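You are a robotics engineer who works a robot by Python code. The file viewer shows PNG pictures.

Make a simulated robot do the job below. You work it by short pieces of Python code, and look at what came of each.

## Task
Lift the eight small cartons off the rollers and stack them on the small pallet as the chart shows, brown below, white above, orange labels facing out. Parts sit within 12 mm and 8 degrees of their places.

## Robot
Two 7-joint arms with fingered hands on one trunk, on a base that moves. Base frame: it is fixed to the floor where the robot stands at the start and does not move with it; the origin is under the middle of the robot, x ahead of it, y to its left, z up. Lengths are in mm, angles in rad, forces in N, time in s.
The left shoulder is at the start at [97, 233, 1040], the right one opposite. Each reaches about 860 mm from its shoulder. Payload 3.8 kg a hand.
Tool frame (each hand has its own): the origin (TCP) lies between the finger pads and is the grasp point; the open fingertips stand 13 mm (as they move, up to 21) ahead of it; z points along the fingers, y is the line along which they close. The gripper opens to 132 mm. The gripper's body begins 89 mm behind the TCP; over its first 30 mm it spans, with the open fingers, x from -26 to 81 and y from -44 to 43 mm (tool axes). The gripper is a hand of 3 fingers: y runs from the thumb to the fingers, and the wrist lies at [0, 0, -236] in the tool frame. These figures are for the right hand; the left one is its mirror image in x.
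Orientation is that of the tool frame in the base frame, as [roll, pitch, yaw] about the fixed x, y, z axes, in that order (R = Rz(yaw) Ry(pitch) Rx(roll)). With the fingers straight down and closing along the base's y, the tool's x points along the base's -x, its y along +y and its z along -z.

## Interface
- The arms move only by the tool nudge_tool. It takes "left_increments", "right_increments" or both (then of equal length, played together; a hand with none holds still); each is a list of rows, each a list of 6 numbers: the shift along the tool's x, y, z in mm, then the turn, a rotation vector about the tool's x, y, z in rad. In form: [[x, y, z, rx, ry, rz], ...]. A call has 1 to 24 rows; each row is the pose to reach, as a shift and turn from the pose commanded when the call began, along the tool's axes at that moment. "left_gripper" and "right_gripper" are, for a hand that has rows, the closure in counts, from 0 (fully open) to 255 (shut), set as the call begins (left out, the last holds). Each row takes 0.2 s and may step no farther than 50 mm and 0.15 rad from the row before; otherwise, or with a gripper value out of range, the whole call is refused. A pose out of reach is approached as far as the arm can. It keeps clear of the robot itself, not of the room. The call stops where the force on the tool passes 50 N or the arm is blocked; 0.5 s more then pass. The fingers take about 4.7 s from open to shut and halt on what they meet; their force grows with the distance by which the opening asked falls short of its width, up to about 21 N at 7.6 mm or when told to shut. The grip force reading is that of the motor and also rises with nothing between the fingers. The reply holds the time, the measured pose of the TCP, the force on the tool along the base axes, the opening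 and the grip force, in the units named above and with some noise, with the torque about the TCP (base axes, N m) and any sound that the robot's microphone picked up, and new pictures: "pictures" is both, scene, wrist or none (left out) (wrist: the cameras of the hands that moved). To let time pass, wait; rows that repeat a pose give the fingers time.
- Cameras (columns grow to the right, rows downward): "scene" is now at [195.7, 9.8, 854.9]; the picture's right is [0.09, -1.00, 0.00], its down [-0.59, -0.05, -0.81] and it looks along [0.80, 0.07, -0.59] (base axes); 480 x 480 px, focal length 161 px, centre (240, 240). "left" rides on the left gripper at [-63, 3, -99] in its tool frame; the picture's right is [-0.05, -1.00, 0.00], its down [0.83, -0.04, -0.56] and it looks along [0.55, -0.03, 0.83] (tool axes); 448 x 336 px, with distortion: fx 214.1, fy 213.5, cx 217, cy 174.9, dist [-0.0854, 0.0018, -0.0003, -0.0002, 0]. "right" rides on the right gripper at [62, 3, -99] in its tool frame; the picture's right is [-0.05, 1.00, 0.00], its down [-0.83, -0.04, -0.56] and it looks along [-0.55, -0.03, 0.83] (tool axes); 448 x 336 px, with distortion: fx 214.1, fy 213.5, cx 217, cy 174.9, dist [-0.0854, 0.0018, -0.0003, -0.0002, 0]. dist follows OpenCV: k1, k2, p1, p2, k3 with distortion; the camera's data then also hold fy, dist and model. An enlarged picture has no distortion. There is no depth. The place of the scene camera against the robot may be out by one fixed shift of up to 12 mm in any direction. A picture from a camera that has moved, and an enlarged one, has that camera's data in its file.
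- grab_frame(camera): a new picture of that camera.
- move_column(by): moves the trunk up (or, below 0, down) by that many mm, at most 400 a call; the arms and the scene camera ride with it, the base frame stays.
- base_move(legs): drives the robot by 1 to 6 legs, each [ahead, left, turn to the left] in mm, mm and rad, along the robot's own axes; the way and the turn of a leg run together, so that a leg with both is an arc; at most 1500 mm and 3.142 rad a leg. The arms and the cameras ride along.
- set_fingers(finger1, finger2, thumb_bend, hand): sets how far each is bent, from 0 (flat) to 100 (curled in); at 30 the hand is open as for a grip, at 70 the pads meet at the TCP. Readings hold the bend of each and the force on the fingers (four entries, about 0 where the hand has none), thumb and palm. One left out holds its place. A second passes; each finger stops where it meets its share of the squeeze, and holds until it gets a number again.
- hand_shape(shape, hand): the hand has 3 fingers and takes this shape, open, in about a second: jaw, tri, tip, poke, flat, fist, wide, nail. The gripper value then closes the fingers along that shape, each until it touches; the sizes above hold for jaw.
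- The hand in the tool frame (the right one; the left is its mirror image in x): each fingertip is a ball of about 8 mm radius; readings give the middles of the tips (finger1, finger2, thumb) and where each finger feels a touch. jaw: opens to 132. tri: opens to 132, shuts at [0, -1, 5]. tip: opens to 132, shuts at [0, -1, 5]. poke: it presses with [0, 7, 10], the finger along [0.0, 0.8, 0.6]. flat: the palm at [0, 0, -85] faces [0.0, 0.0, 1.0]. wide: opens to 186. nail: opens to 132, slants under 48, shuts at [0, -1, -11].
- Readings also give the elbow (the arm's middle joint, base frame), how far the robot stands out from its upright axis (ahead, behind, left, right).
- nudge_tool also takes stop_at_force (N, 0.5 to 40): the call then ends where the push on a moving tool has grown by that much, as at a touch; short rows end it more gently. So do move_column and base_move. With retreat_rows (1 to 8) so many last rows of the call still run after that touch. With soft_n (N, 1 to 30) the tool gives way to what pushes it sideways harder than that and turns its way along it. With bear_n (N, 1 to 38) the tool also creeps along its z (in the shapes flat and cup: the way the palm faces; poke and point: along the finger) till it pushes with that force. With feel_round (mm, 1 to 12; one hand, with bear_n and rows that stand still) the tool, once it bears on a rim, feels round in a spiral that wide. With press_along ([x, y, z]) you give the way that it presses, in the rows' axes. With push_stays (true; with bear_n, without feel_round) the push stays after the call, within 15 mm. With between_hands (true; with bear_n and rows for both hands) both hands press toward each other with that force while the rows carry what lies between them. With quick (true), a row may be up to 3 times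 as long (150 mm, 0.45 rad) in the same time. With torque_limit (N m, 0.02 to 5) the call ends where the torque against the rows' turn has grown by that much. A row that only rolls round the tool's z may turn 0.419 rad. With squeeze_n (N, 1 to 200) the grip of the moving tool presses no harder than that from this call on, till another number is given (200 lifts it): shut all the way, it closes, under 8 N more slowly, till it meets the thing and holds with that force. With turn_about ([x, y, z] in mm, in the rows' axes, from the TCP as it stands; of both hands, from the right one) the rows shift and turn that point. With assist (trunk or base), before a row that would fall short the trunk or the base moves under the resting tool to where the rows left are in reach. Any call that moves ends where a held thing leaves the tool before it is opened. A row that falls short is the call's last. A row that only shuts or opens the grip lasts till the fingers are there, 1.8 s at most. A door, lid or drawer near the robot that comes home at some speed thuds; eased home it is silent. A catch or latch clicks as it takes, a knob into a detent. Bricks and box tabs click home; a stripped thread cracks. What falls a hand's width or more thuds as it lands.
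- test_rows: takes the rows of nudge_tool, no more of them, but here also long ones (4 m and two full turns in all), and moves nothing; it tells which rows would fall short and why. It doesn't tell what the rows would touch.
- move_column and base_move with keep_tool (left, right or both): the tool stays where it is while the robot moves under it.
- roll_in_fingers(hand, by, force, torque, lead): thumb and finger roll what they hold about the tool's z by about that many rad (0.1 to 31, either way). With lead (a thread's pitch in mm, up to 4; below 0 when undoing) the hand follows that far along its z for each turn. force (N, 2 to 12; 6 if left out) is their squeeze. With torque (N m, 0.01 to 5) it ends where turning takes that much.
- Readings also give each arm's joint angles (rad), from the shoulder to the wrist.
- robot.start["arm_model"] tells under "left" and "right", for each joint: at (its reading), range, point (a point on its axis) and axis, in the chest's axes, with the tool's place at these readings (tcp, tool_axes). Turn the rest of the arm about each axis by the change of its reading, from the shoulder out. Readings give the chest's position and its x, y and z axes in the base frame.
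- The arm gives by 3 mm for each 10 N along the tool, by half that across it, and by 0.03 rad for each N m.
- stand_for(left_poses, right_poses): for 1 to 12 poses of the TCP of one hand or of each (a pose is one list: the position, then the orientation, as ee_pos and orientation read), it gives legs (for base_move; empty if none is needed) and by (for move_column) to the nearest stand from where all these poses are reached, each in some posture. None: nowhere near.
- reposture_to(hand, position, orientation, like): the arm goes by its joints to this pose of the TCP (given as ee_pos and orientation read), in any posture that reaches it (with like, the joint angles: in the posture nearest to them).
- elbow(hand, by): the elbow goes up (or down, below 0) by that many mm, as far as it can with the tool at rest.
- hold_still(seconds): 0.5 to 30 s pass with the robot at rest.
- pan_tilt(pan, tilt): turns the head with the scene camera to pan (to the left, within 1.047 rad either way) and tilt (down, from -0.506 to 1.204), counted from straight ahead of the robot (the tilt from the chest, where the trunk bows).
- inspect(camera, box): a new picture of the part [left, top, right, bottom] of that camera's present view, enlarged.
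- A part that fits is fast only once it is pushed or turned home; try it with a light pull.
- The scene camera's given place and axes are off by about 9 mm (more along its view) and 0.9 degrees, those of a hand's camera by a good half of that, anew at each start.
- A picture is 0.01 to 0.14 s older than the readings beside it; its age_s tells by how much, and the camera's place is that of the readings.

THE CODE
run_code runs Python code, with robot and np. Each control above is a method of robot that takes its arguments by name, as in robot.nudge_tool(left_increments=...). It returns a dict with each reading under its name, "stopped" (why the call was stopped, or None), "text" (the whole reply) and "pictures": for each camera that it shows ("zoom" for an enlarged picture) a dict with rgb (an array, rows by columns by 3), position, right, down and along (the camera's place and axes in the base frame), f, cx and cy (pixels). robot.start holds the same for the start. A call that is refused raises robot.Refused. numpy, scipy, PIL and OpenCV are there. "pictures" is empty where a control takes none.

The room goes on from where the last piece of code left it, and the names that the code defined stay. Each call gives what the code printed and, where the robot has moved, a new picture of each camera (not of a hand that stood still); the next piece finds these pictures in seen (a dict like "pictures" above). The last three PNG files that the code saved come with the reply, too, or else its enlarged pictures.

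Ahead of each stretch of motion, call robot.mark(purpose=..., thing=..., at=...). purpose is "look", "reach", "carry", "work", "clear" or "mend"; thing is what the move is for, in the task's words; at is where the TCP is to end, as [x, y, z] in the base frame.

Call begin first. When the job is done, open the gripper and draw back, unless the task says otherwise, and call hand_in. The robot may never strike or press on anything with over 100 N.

Request:
begin()

```text
The code runs in /workdir/runs/start0.
time: 0.0
left_ee_pos: [439.4, 14.5, 1006.0]
left_orientation: [-3.141, -0.001, -3.139]
left_force: [1.0, 0.1, 0.4]
left_torque: [-0.01, -0.03, -0.05]
left_opening: 131.9
left_finger_force: 0.1
left_shape: jaw
left_bend: [30.0, 30.0, 30.0]
left_finger forces: [0.0, 0.1, 0.0, 0.0, 0.0, 0.0]
left_fingertips: [[-12.1, 74.1, 5.2], [11.5, 73.9, 5.2], [-0.1, -74.6, 3.4]]
left_joint angles: [2.351, 0.803, -1.101, 1.7, -1.197, 1.852, -0.058]
left_elbow: [395.6, 296.1, 1150.4]
right_ee_pos: [328.1, -293.3, 958.8]
right_orientation: [-3.141, 0.0, -3.141]
right_force: [0.9, -0.6, -0.4]
right_torque: [0.0, 0.0, 0.02]
right_opening: 131.7
right_finger_force: 0.1
right_shape: jaw
right_bend: [30.0, 30.0, 30.0]
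right_finger forces: [0.0, 0.1, 0.0, 0.0, 0.2, 0.1]
right_fingertips: [[11.5, 74.7, 5.4], [-11.3, 74.0, 5.5], [0.4, -75.5, 3.8]]
right_joint angles: [0.89, 2.121, 0.115, 2.309, -0.895, 1.557, 2.492]
right_elbow: [129.5, -512.7, 1182.0]
trunk travel left (down, up): [-329.0, 152.0]
robot x, y, heading: [1.9, 1.6, 0.003]
stands out: [527.0, 282.0, 358.0, 593.0]
chest position: [50.1, 0.5, 1028.7]
chest axes: [[0.8603, 0.0, -0.5099], [0.0, 1.0, 0.0], [0.5099, 0.0, 0.8603]]
head pan, tilt: [0.093, 0.634]
at 0 s; pictures: scene, right, left
```

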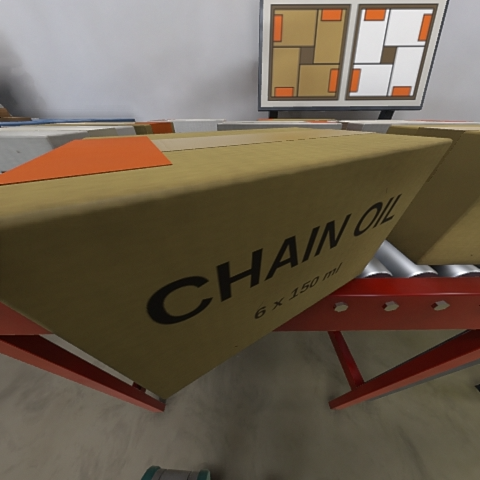

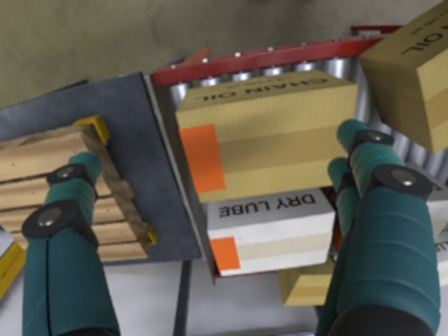

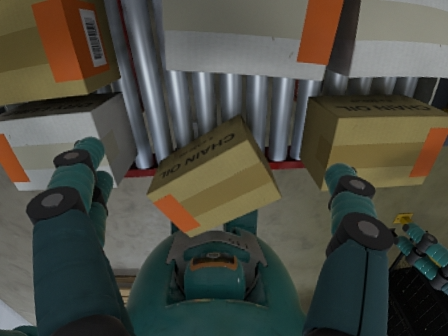

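```python
import json
s=robot.start
for k,v in s.items():
    if k not in('pictures','text'): print(k,v)
for c,p in s['pictures'].items():
    print(c,{k:(v if k!='rgb' else v.shape) for k,v in p.items()})
r=robot.inspect(camera='scene',box=[250,0,450,130])
print(r['text'])
print({k:(v if k!='rgb' else v.shape) for k,v in r['pictures']['zoom'].items()})
```

```text
stopped None
time 0.0
left_ee_pos [439.4, 14.5, 1006.0]
left_orientation [-3.141, -0.001, -3.139]
left_force [1.0, 0.1, 0.4]
left_torque [-0.01, -0.03, -0.05]
left_opening 131.9
left_finger_force 0.1
left_shape jaw
left_bend [30.0, 30.0, 30.0]
left_finger forces [0.0, 0.1, 0.0, 0.0, 0.0, 0.0]
left_fingertips [[-12.1, 74.1, 5.2], [11.5, 73.9, 5.2], [-0.1, -74.6, 3.4]]
left_joint angles [2.351, 0.803, -1.101, 1.7, -1.197, 1.852, -0.058]
left_elbow [395.6, 296.1, 1150.4]
right_ee_pos [328.1, -293.3, 958.8]
right_orientation [-3.141, 0.0, -3.141]
right_force [0.9, -0.6, -0.4]
right_torque [0.0, 0.0, 0.02]
right_opening 131.7
right_finger_force 0.1
right_shape jaw
right_bend [30.0, 30.0, 30.0]
right_finger forces [0.0, 0.1, 0.0, 0.0, 0.2, 0.1]
right_fingertips [[11.5, 74.7, 5.4], [-11.3, 74.0, 5.5], [0.4, -75.5, 3.8]]
right_joint angles [0.89, 2.121, 0.115, 2.309, -0.895, 1.557, 2.492]
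right_elbow [129.5, -512.7, 1182.0]
trunk travel left (down, up) [-329.0, 152.0]
robot x, y, heading [1.9, 1.6, 0.003]
stands out [527.0, 282.0, 358.0, 593.0]
chest position [50.1, 0.5, 1028.7]
chest axes [[0.8603, 0.0, -0.5099], [0.0, 1.0, 0.0], [0.5099, 0.0, 0.8603]]
head pan, tilt [0.093, 0.634]
arm_model {'left': {'at': [2.35078, 0.80285, -1.10183, 1.70013, -1.19747, 1.85127, -0.05725], 'range': [[-1.15192, 2.96706], [-0.40143, 2.56563], [-2.56563, 2.56563], [0.03491, 2.51327], [-2.86234, 2.86234], [-2.00713, 2.00713], [-3.00197, 3.00197]], 'point': [[20.0, 173.9, 0.0], [34.5, 232.6, 33.2], [94.7, 259.6, 103.9], [235.0, 294.8, 279.7], [244.4, 208.1, 328.0], [225.7, 14.0, 382.1], [253.7, 14.0, 334.8]], 'axis': [[0.0, -0.9553, -0.2955], [-0.7033, -0.2101, 0.6791], [-0.6229, -0.2783, -0.7312], [0.7822, -0.2362, -0.5765], [0.0925, 0.9591, -0.2675], [0.8589, 0.059, 0.5087], [-0.5096, 0.0005, 0.8604]], 'slides': [False, False, False, False, False, False, False], 'tcp': [346.1, 13.9, 178.8], 'tool_axes': [[-0.8604, -0.0018, -0.5096], [-0.0013, 1.0, -0.0014], [0.5096, -0.0005, -0.8604]]}, 'right': {'at': [0.89064, 2.11988, 0.11537, 2.30872, -0.89518, 1.55753, 2.49198], 'range': [[-1.15192, 2.96706], [-0.40143, 2.56563], [-2.56563, 2.56563], [0.03491, 2.51327], [-2.86234, 2.86234], [-2.00713, 2.00713], [-3.00197, 3.00197]], 'point': [[20.0, -173.9, 0.0], [35.9, -240.7, 7.2], [17.3, -325.8, 49.3], [-10.0, -516.2, 170.9], [46.7, -454.2, 224.5], [153.3, -293.0, 284.6], [181.4, -293.0, 237.3]], 'axis': [[0.0, -0.9553, 0.2955], [-0.6289, -0.2298, -0.7428], [-0.1916, -0.8801, 0.4345], [-0.8209, 0.3863, 0.4205], [0.5269, 0.7963, 0.297], [-0.6851, 0.6048, -0.406], [0.5099, 0.0002, -0.8602]], 'slides': [False, False, False, False, False, False, False], 'tcp': [273.8, -293.0, 81.3], 'tool_axes':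 [[-0.8602, -0.0001, -0.5099], [-0.0002, 1.0, 0.0001], [0.5099, 0.0002, -0.8602]]}}
scene {'position': array([195.7,   9.8, 854.9]), 'right': array([ 0.092 , -0.9958,  0.    ]), 'down': array([-0.5895, -0.0545, -0.8059]), 'along': array([ 0.8025,  0.0741, -0.592 ]), 'f': 160.9, 'cx': 240.0, 'cy': 240.0, 'age_s': 0.046, 'rgb': (480, 480, 3)}
right {'position': array([ 264.4, -289.5, 1059.3]), 'right': array([ 5.310e-02,  9.986e-01, -2.000e-04]), 'down': array([ 0.8309, -0.044 ,  0.5546]), 'along': array([ 0.5539, -0.0297, -0.8321]), 'f': 214.1, 'cx': 217.0, 'cy': 174.9, 'fy': 213.5, 'dist': array([-0.0854,  0.0018, -0.0003, -0.0002,  0.    ]), 'model': 'radial', 'age_s': 0.035, 'rgb': (336, 448, 3)}
left {'position': array([ 501.9,   17.2, 1104.5]), 'right': array([ 0.053 , -0.9986,  0.    ]), 'down': array([-0.8307, -0.044 ,  0.5549]), 'along': array([-0.5542, -0.0294, -0.8319]), 'f': 214.1, 'cx': 217.0, 'cy': 174.9, 'fy': 213.5, 'dist': array([-0.0854,  0.0018, -0.0003, -0.0002,  0.    ]), 'model': 'radial', 'age_s': 0.04, 'rgb': (336, 448, 3)}
2.40 times; it has an f, cx and cy of its own
{'position': array([195.7,   9.8, 854.9]), 'right': array([ 0.092 , -0.9958,  0.    ]), 'down': array([-0.5895, -0.0545, -0.8059]), 'along': array([ 0.8025,  0.0741, -0.592 ]), 'f': 386.1, 'cx': -24.0, 'cy': 576.0, 'age_s': 0.046, 'rgb': (480, 480, 3)}
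at 0 s; pictures: 002_zoom.png
```

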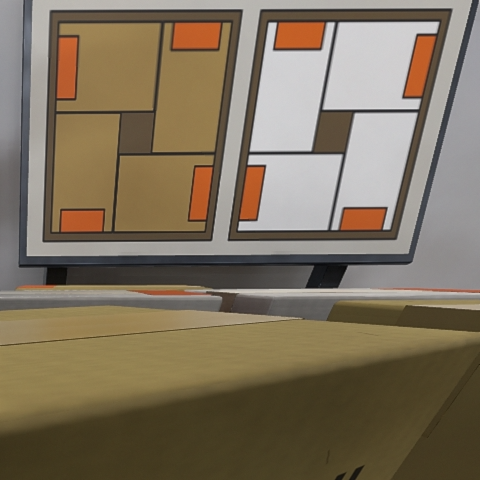

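```python
from PIL import Image
import cv2
P0={c:p for c,p in s['pictures'].items()}
def save(p,name,scale=1):
    im=Image.fromarray(p['rgb'] if isinstance(p,dict) else p)
    if scale!=1: im=im.resize((int(im.width*scale),int(im.height*scale)),Image.LANCZOS)
    im.save(name)
zr=robot.inspect(camera='right',box=[0,0,448,336])
print(zr['text']); print({k:(v if k!='rgb' else v.shape) for k,v in zr['pictures']['zoom'].items()})
zl=robot.inspect(camera='left',box=[0,0,448,336])
print(zl['text']); print({k:(v if k!='rgb' else v.shape) for k,v in zl['pictures']['zoom'].items()})
save(P0['right'],'a.png',2.5);save(P0['left'],'b.png',2.5);save(P0['scene'],'c.png',2)
```

```text
0.73 times; it has an f, cx and cy of its own
{'position': array([ 264.4, -289.5, 1059.3]), 'right': array([ 5.310e-02,  9.986e-01, -2.000e-04]), 'down': array([ 0.8309, -0.044 ,  0.5546]), 'along': array([ 0.5539, -0.0297, -0.8321]), 'f': 156.0, 'cx': 209.3, 'cy': 176.9, 'age_s': 0.035, 'rgb': (333, 448, 3)}
0.73 times; it has an f, cx and cy of its own
{'position': array([ 501.9,   17.2, 1104.5]), 'right': array([ 0.053 , -0.9986,  0.    ]), 'down': array([-0.8307, -0.044 ,  0.5549]), 'along': array([-0.5542, -0.0294, -0.8319]), 'f': 156.0, 'cx': 209.3, 'cy': 176.9, 'age_s': 0.04, 'rgb': (333, 448, 3)}
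at 0 s; pictures: a.png, b.png, c.png
```

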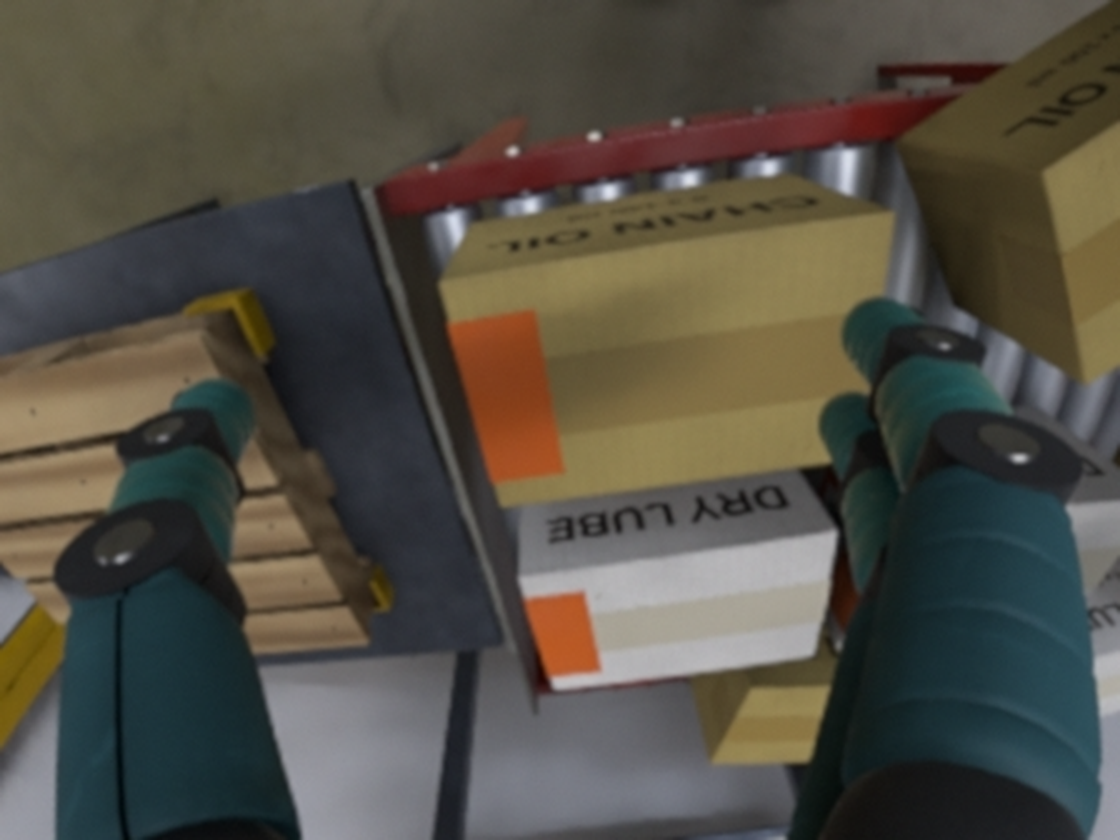

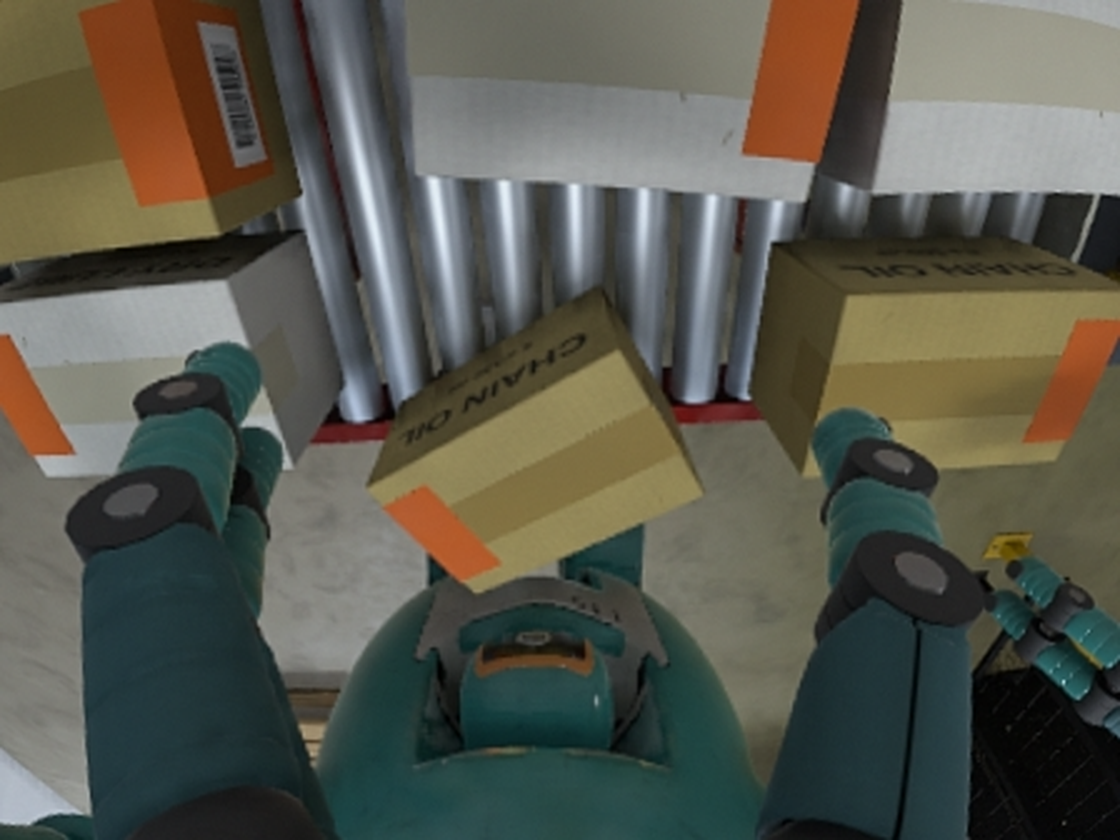

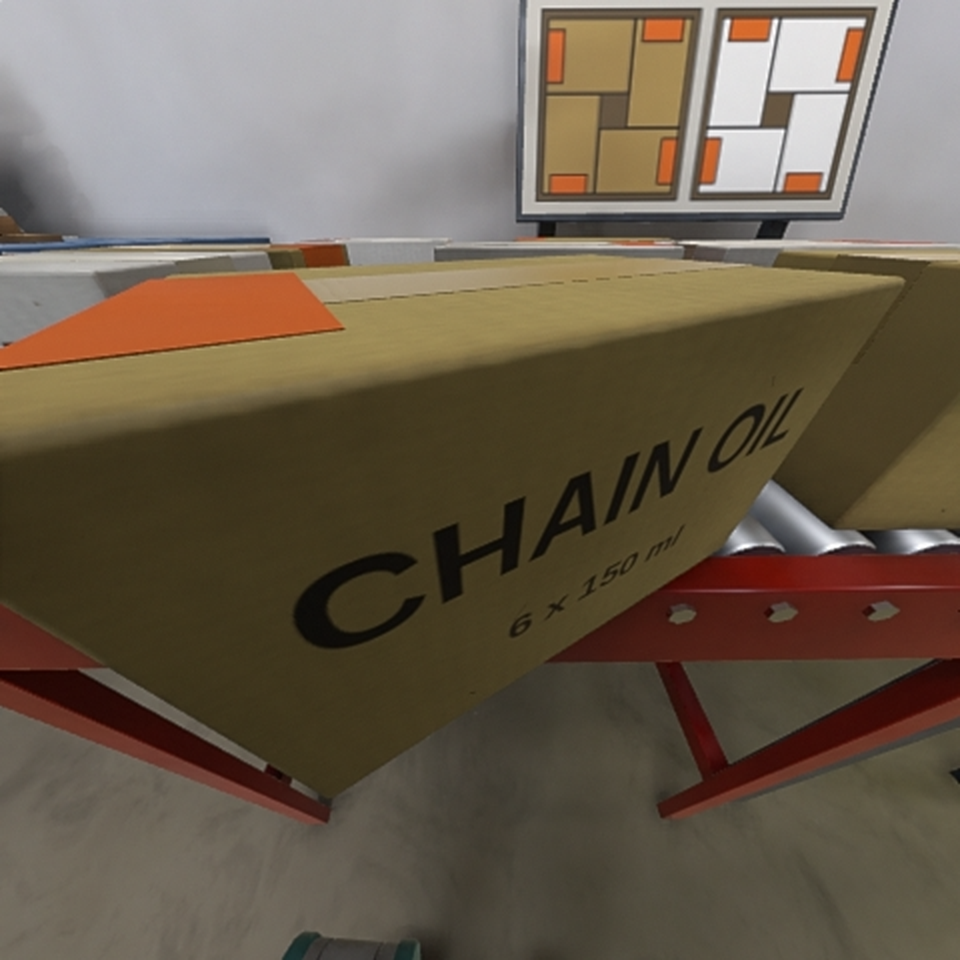

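```python
import time
from scipy.spatial.transform import Rotation as Rot
def mosaic(cam,n=3,scale=3.0,box=None):
    W,H=(480,480) if cam=='scene' else (448,336)
    f0=160.9 if cam=='scene' else 214.1
    if box is None: box=[0,0,W,H]
    tiles=[]
    bw=(box[2]-box[0])/n; bh=(box[3]-box[1])/n
    for i in range(n):
        for j in range(n):
            b=[max(0,box[0]+i*bw-3),max(0,box[1]+j*bh-3),min(W,box[0]+(i+1)*bw+3),min(H,box[1]+(j+1)*bh+3)]
            tiles.append(robot.inspect(camera=cam,box=[int(round(x)) for x in b])['pictures']['zoom'])
    f=f0*scale
    xs=[];ys=[]
    for t in tiles:
        h,w=t['rgb'].shape[:2]
        xs+=[(0-t['cx'])/t['f'],(w-t['cx'])/t['f']]; ys+=[(0-t['cy'])/t['f'],(h-t['cy'])/t['f']]
    cx=-min(xs)*f; cy=-min(ys)*f
    OW=int((max(xs)-min(xs))*f); OH=int((max(ys)-min(ys))*f)
    acc=np.zeros((OH,OW,3));wt=np.zeros((OH,OW))
    for t in tiles:
        h,w=t['rgb'].shape[:2]; k=f/t['f']
        # continuous coords (pixel centre = +0.5)
        M=np.array([[k,0,cx-0.5-k*(t['cx']-0.5)],[0,k,cy-0.5-k*(t['cy']-0.5)]])
        ww=np.minimum.outer(np.minimum(np.arange(h),np.arange(h)[::-1]),np.minimum(np.arange(w),np.arange(w)[::-1])).astype(np.float32)
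        ww*= (t['rgb'].astype(int).sum(2)>0)
        a=cv2.warpAffine(t['rgb'].astype(np.float32),M,(OW,OH),flags=cv2.INTER_CUBIC)
        w2=cv2.warpAffine(ww,M,(OW,OH))
        acc+=a*w2[...,None];wt+=w2
    out=dict(tiles[0]); out.update(f=f,cx=cx,cy=cy,rgb=np.clip(acc/np.maximum(wt,1e-6)[...,None],0,255).astype(np.uint8),cam=cam)
    out['position']=np.mean([t['position'] for t in tiles],0)
    return out
t=time.time()
M={}
M['r0']=mosaic('right',3,2.5);M['l0']=mosaic('left',3,2.5);M['s0']=mosaic('scene',3,3)
print(time.time()-t)
for k in M: print(k,M[k]['rgb'].shape,M[k]['f'],M[k]['cx'],M[k]['cy']); save(M[k],k+'.png')
```

```text
10.67465877532959
r0 (1142, 1518, 3) 535.25 711.263469577334 606.8987123916369
l0 (1142, 1518, 3) 535.25 711.263469577334 606.8987123916369
s0 (1440, 1440, 3) 482.70000000000005 720.2618791657709 720.2618791657709
at 0 s; pictures: r0.png, l0.png, s0.png
```

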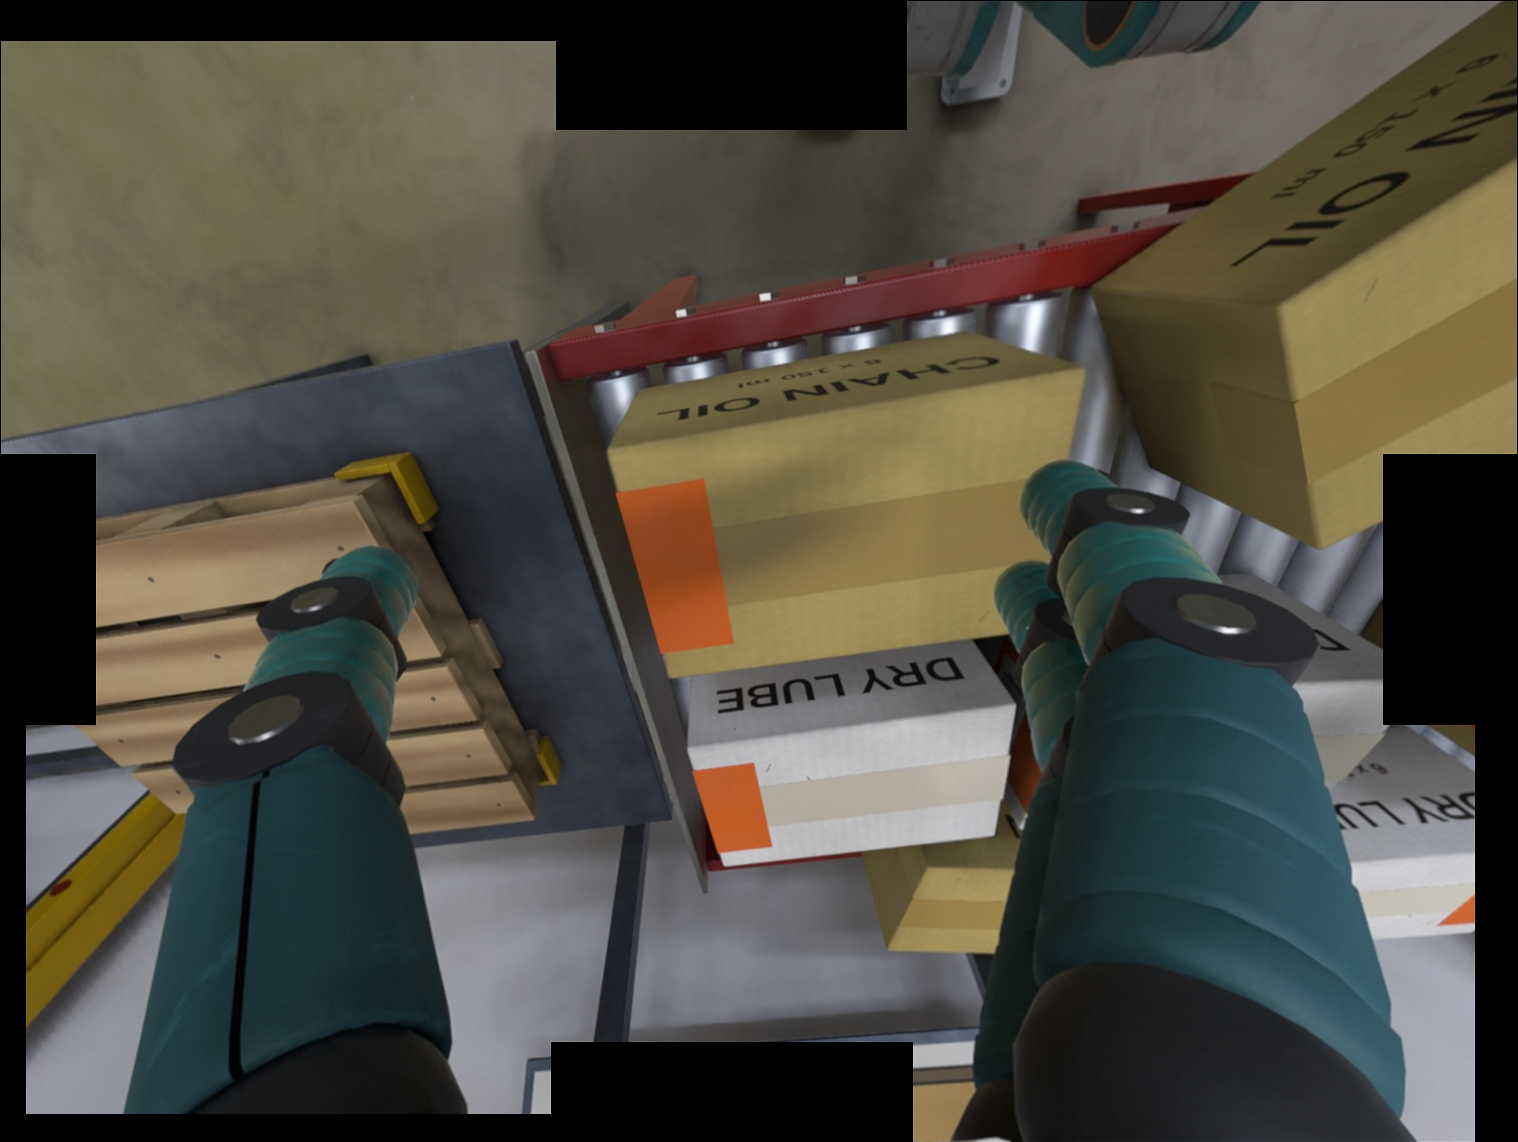

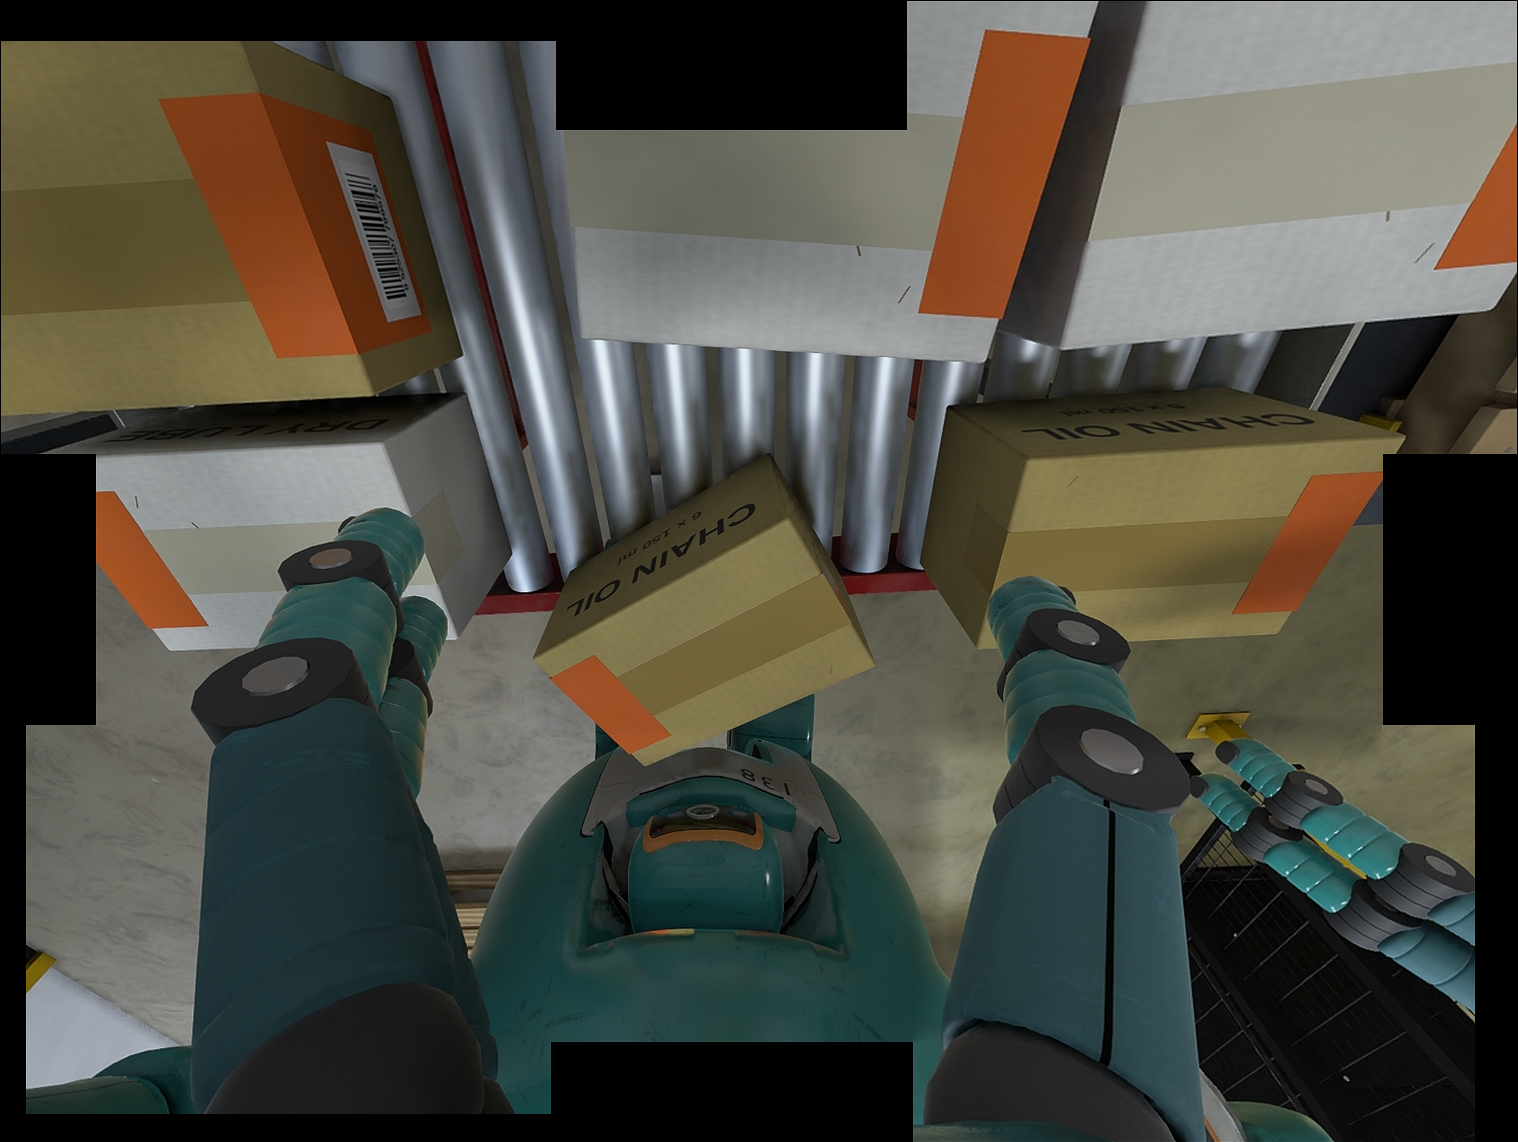

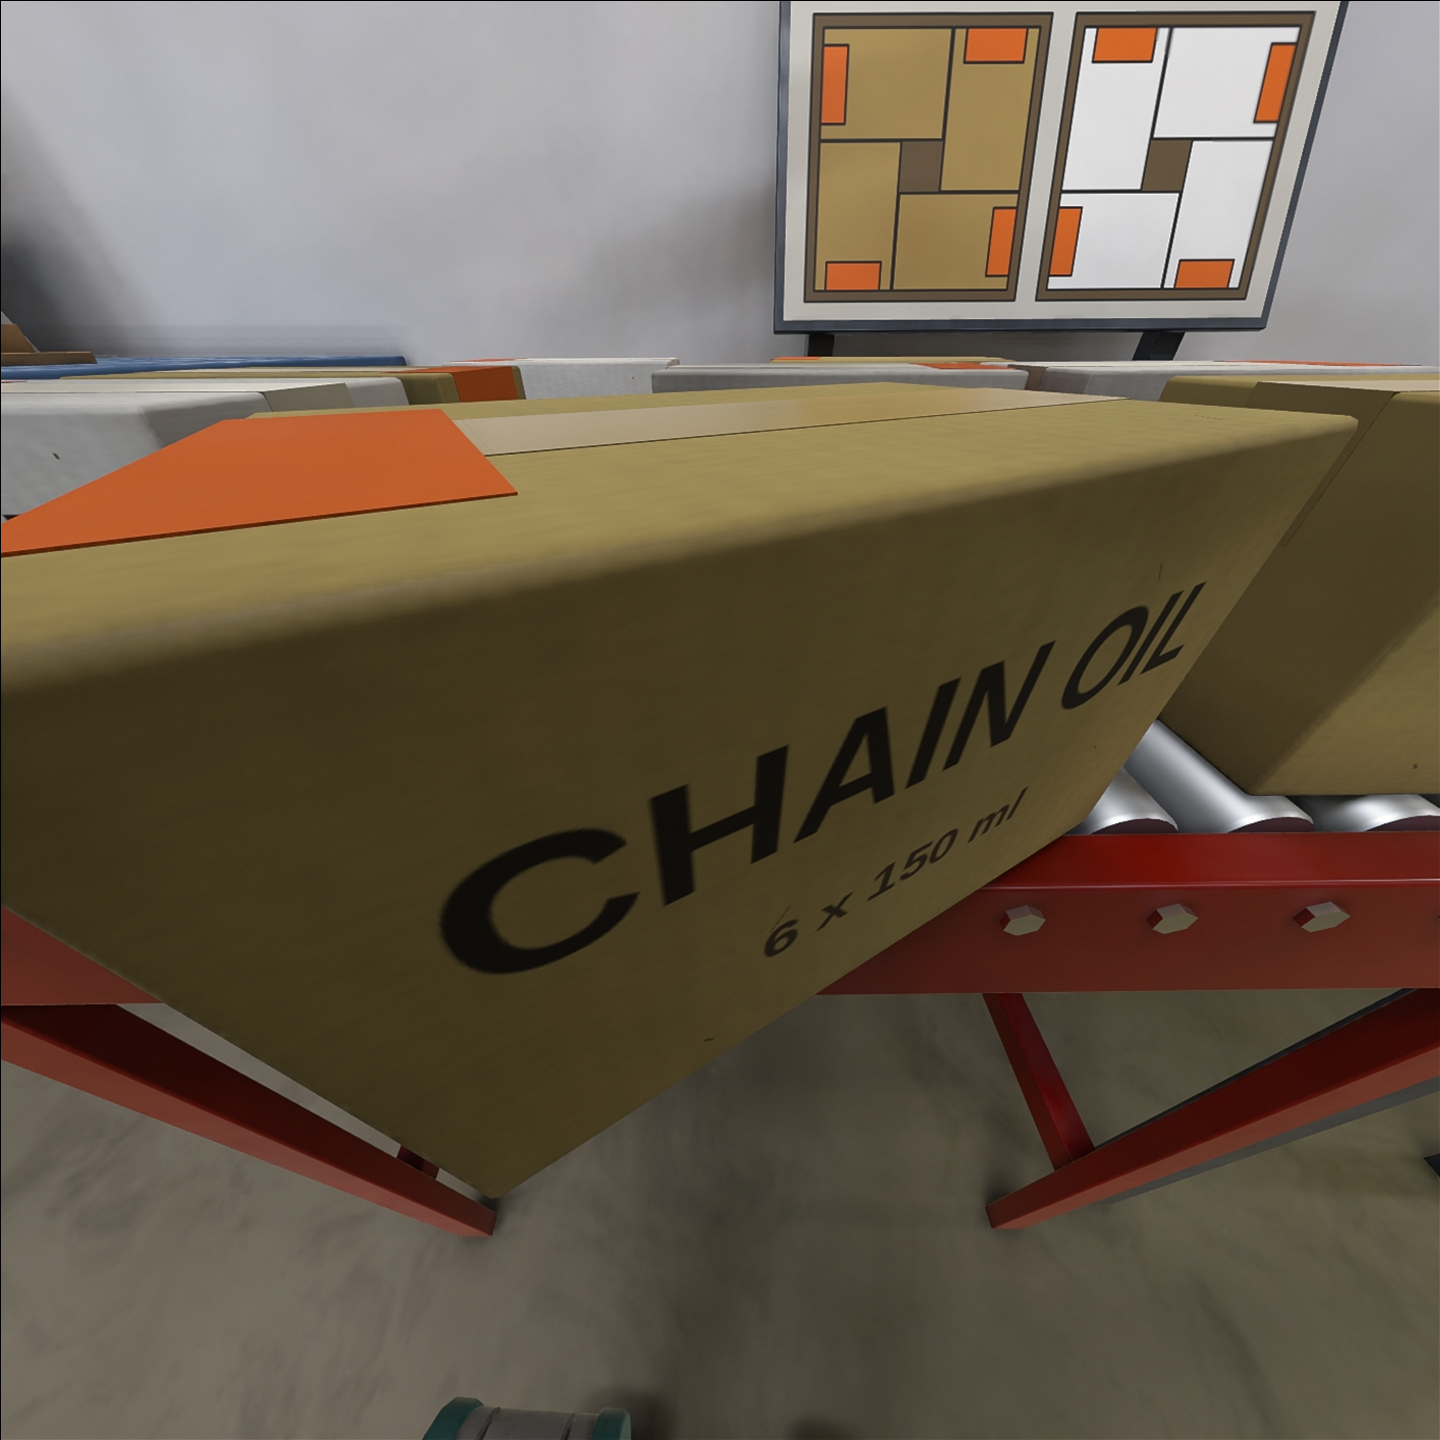

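```python
np.set_printoptions(precision=1,suppress=True)
def ray(p,uv):
    d=p['along']+p['right']*(uv[0]-p['cx'])/p['f']+p['down']*(uv[1]-p['cy'])/p['f']
    return np.array(p['position']),d/np.linalg.norm(d)
def onz(p,uv,z):
    o,d=ray(p,uv);return o+d*(z-o[2])/d[2]
def proj(p,X):
    X=np.asarray(X,float)-p['position'];z=X@p['along']
    return np.stack([p['cx']+p['f']*(X@p['right'])/z,p['cy']+p['f']*(X@p['down'])/z],-1)
def tri(*obs):
    A=np.zeros((3,3));b=np.zeros(3);R=[]
    for k,uv in obs:
        o,d=ray(M[k],uv);Q=np.eye(3)-np.outer(d,d);A+=Q;b+=Q@o;R.append((o,Q))
    X=np.linalg.solve(A,b)
    return X,[round(float(np.linalg.norm(Q@(X-o))),1) for o,Q in R]
print(tri(('l0',(875,664)),('r0',(1278,308)),('s0',(1357,420))))
print(tri(('l0',(788,515)),('r0',(1320,548))))
print('bottom',tri(('l0',(770,453)),('r0',(1150,465))))
print('B2',tri(('l0',(1404,435)),('r0',(668,678))),tri(('l0',(1279,632)),('r0',(608,450))),tri(('l0',(977,647)),('r0',(1085,368))))
for uv in [(535,657),(788,515),(875,664),(645,767)]: print(onz(M['l0'],uv,838))
print(onz(M['s0'],(497,1198),730))
```

```text
(array([295.4, -91.7, 847.7]), [3.6, 4.3, 6.1])
(array([389. , -27.8, 847.9]), [1.3, 1.3])
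bottom (array([387.7, -28.9, 740.1]), [0.5, 0.5])
B2 (array([ 447.1, -320.5,  846.2]), [2.5, 2.5]) (array([ 329. , -334.5,  844.8]), [0.2, 0.2]) (array([ 308.5, -154.8,  846.6]), [0.9, 0.9])
[280.  118.1 838. ]
[385.8 -30.2 838. ]
[285.8 -99.9 838. ]
[178.   49.6 838. ]
[211.6  53.  730. ]
at 0 s; pictures: none, as the robot has not moved
```

```python
robot.mark(purpose="look",thing="cartons on the rollers and the small pallet",at=[328,-293,1109])
r=robot.move_column(by=45)
print(r['text'])
```

```text
time: 1.2
left_ee_pos: [440.3, 14.6, 1050.1]
left_orientation: [-3.139, -0.002, -3.137]
left_force: [0.3, 0.5, -0.9]
left_torque: [-0.04, 0.0, -0.01]
left_opening: 131.9
left_finger_force: 0.1
left_shape: jaw
left_bend: [30.0, 30.0, 30.0]
left_finger forces: [0.0, 0.1, 0.0, 0.1, 0.0, 0.0]
left_fingertips: [[-12.1, 74.1, 5.2], [11.5, 73.9, 5.2], [-0.1, -74.6, 3.4]]
left_joint angles: [2.178, 0.726, -0.944, 1.665, -1.293, 1.962, -0.047]
left_elbow: [397.1, 286.3, 1163.3]
right_ee_pos: [327.0, -293.6, 1004.1]
right_orientation: [-3.142, -0.003, -3.141]
right_force: [0.3, 0.8, 1.3]
right_torque: [-0.01, 0.02, -0.02]
right_opening: 131.7
right_finger_force: 0.0
right_shape: jaw
right_bend: [30.0, 30.0, 30.0]
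right_finger forces: [0.0, 0.0, 0.1, 0.1, 0.0, 0.0]
right_fingertips: [[11.5, 74.7, 5.4], [-11.3, 74.0, 5.5], [0.4, -75.5, 3.8]]
right_joint angles: [0.754, 2.382, 0.017, 2.278, -0.773, 1.33, 2.285]
right_elbow: [92.8, -469.8, 1291.8]
trunk travel left (down, up): [-374.0, 107.0]
robot x, y, heading: [2.0, 1.6, 0.003]
stands out: [527.0, 280.0, 351.0, 548.0]
chest position: [40.3, 0.2, 1073.5]
chest axes: [[0.8922, 0.0001, -0.4516], [0.0, 1.0, 0.0001], [0.4516, -0.0001, 0.8922]]
head pan, tilt: [0.093, 0.634]
at 1 s; pictures: scene, right, left
```

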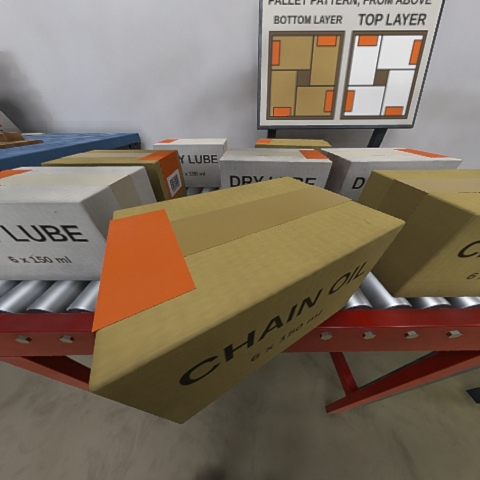

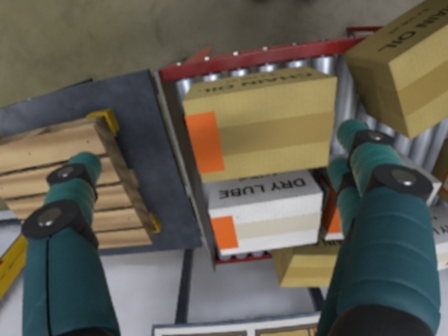

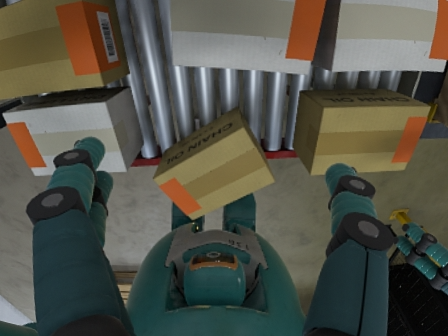

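```python
def brief(r,h=None):
    for k in ['time','stopped','robot x, y, heading','chest position','trunk travel left (down, up)']:
        if k in r: print(k,r[k],end='; ')
    print()
    for hh in ([h] if h else ['left','right']):
        print(hh,{k:r.get(hh+'_'+k) for k in ['ee_pos','orientation','force','torque','opening','finger_force','finger forces','joint angles','elbow']})
    known=('left_','right_','time','trunk','robot x','stands','chest','head')
    for l in r['text'].split('\n'):
        if not l.startswith(known): print('  >>',l)
r=robot.move_column(by=105)
brief(r); print(r['chest axes'])
M['r1']=mosaic('right',3,2.5);M['l1']=mosaic('left',3,2.5);M['s1']=mosaic('scene',3,3)
for k in ['r1','l1','s1']: save(M[k],k+'.png'); print(k,M[k]['position'])
```

```text
time 3.0; stopped None; robot x, y, heading [2.0, 1.6, 0.003]; chest position [-13.5, -0.2, 1182.5]; trunk travel left (down, up) [-479.0, 2.0]; 
left {'ee_pos': [440.7, 13.4, 1152.5], 'orientation': [-3.141, -0.005, -3.14], 'force': [0.6, 0.1, 0.3], 'torque': [0.04, 0.01, 0.0], 'opening': 131.9, 'finger_force': 0.0, 'finger forces': [0.0, 0.0, 0.0, 0.0, 0.0, 0.0], 'joint angles': [1.881, 0.618, -1.028, 1.443, -1.349, 1.897, -0.272], 'elbow': [336.1, 276.6, 1286.2]}
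right {'ee_pos': [330.2, -291.9, 1106.2], 'orientation': [-3.139, 0.001, 3.141], 'force': [0.2, -0.5, 1.0], 'torque': [0.01, 0.03, -0.03], 'opening': 131.7, 'finger_force': 0.1, 'finger forces': [0.1, 0.0, 0.1, 0.0, 0.0, 0.0], 'joint angles': [-0.017, 2.564, 0.255, 2.075, -0.665, 1.148, 2.08], 'elbow': [74.5, -415.6, 1445.8]}
[[0.9904, 0.0, -0.138], [0.0, 1.0, 0.0], [0.138, 0.0, 0.9904]]
r1 [ 268.5 -288.1 1207.3]
l1 [ 502.4   17.3 1250.8]
s1 [ 216.     9.9 1039.4]
at 3 s; pictures: scene, right, left, r1.png, l1.png, s1.png
```

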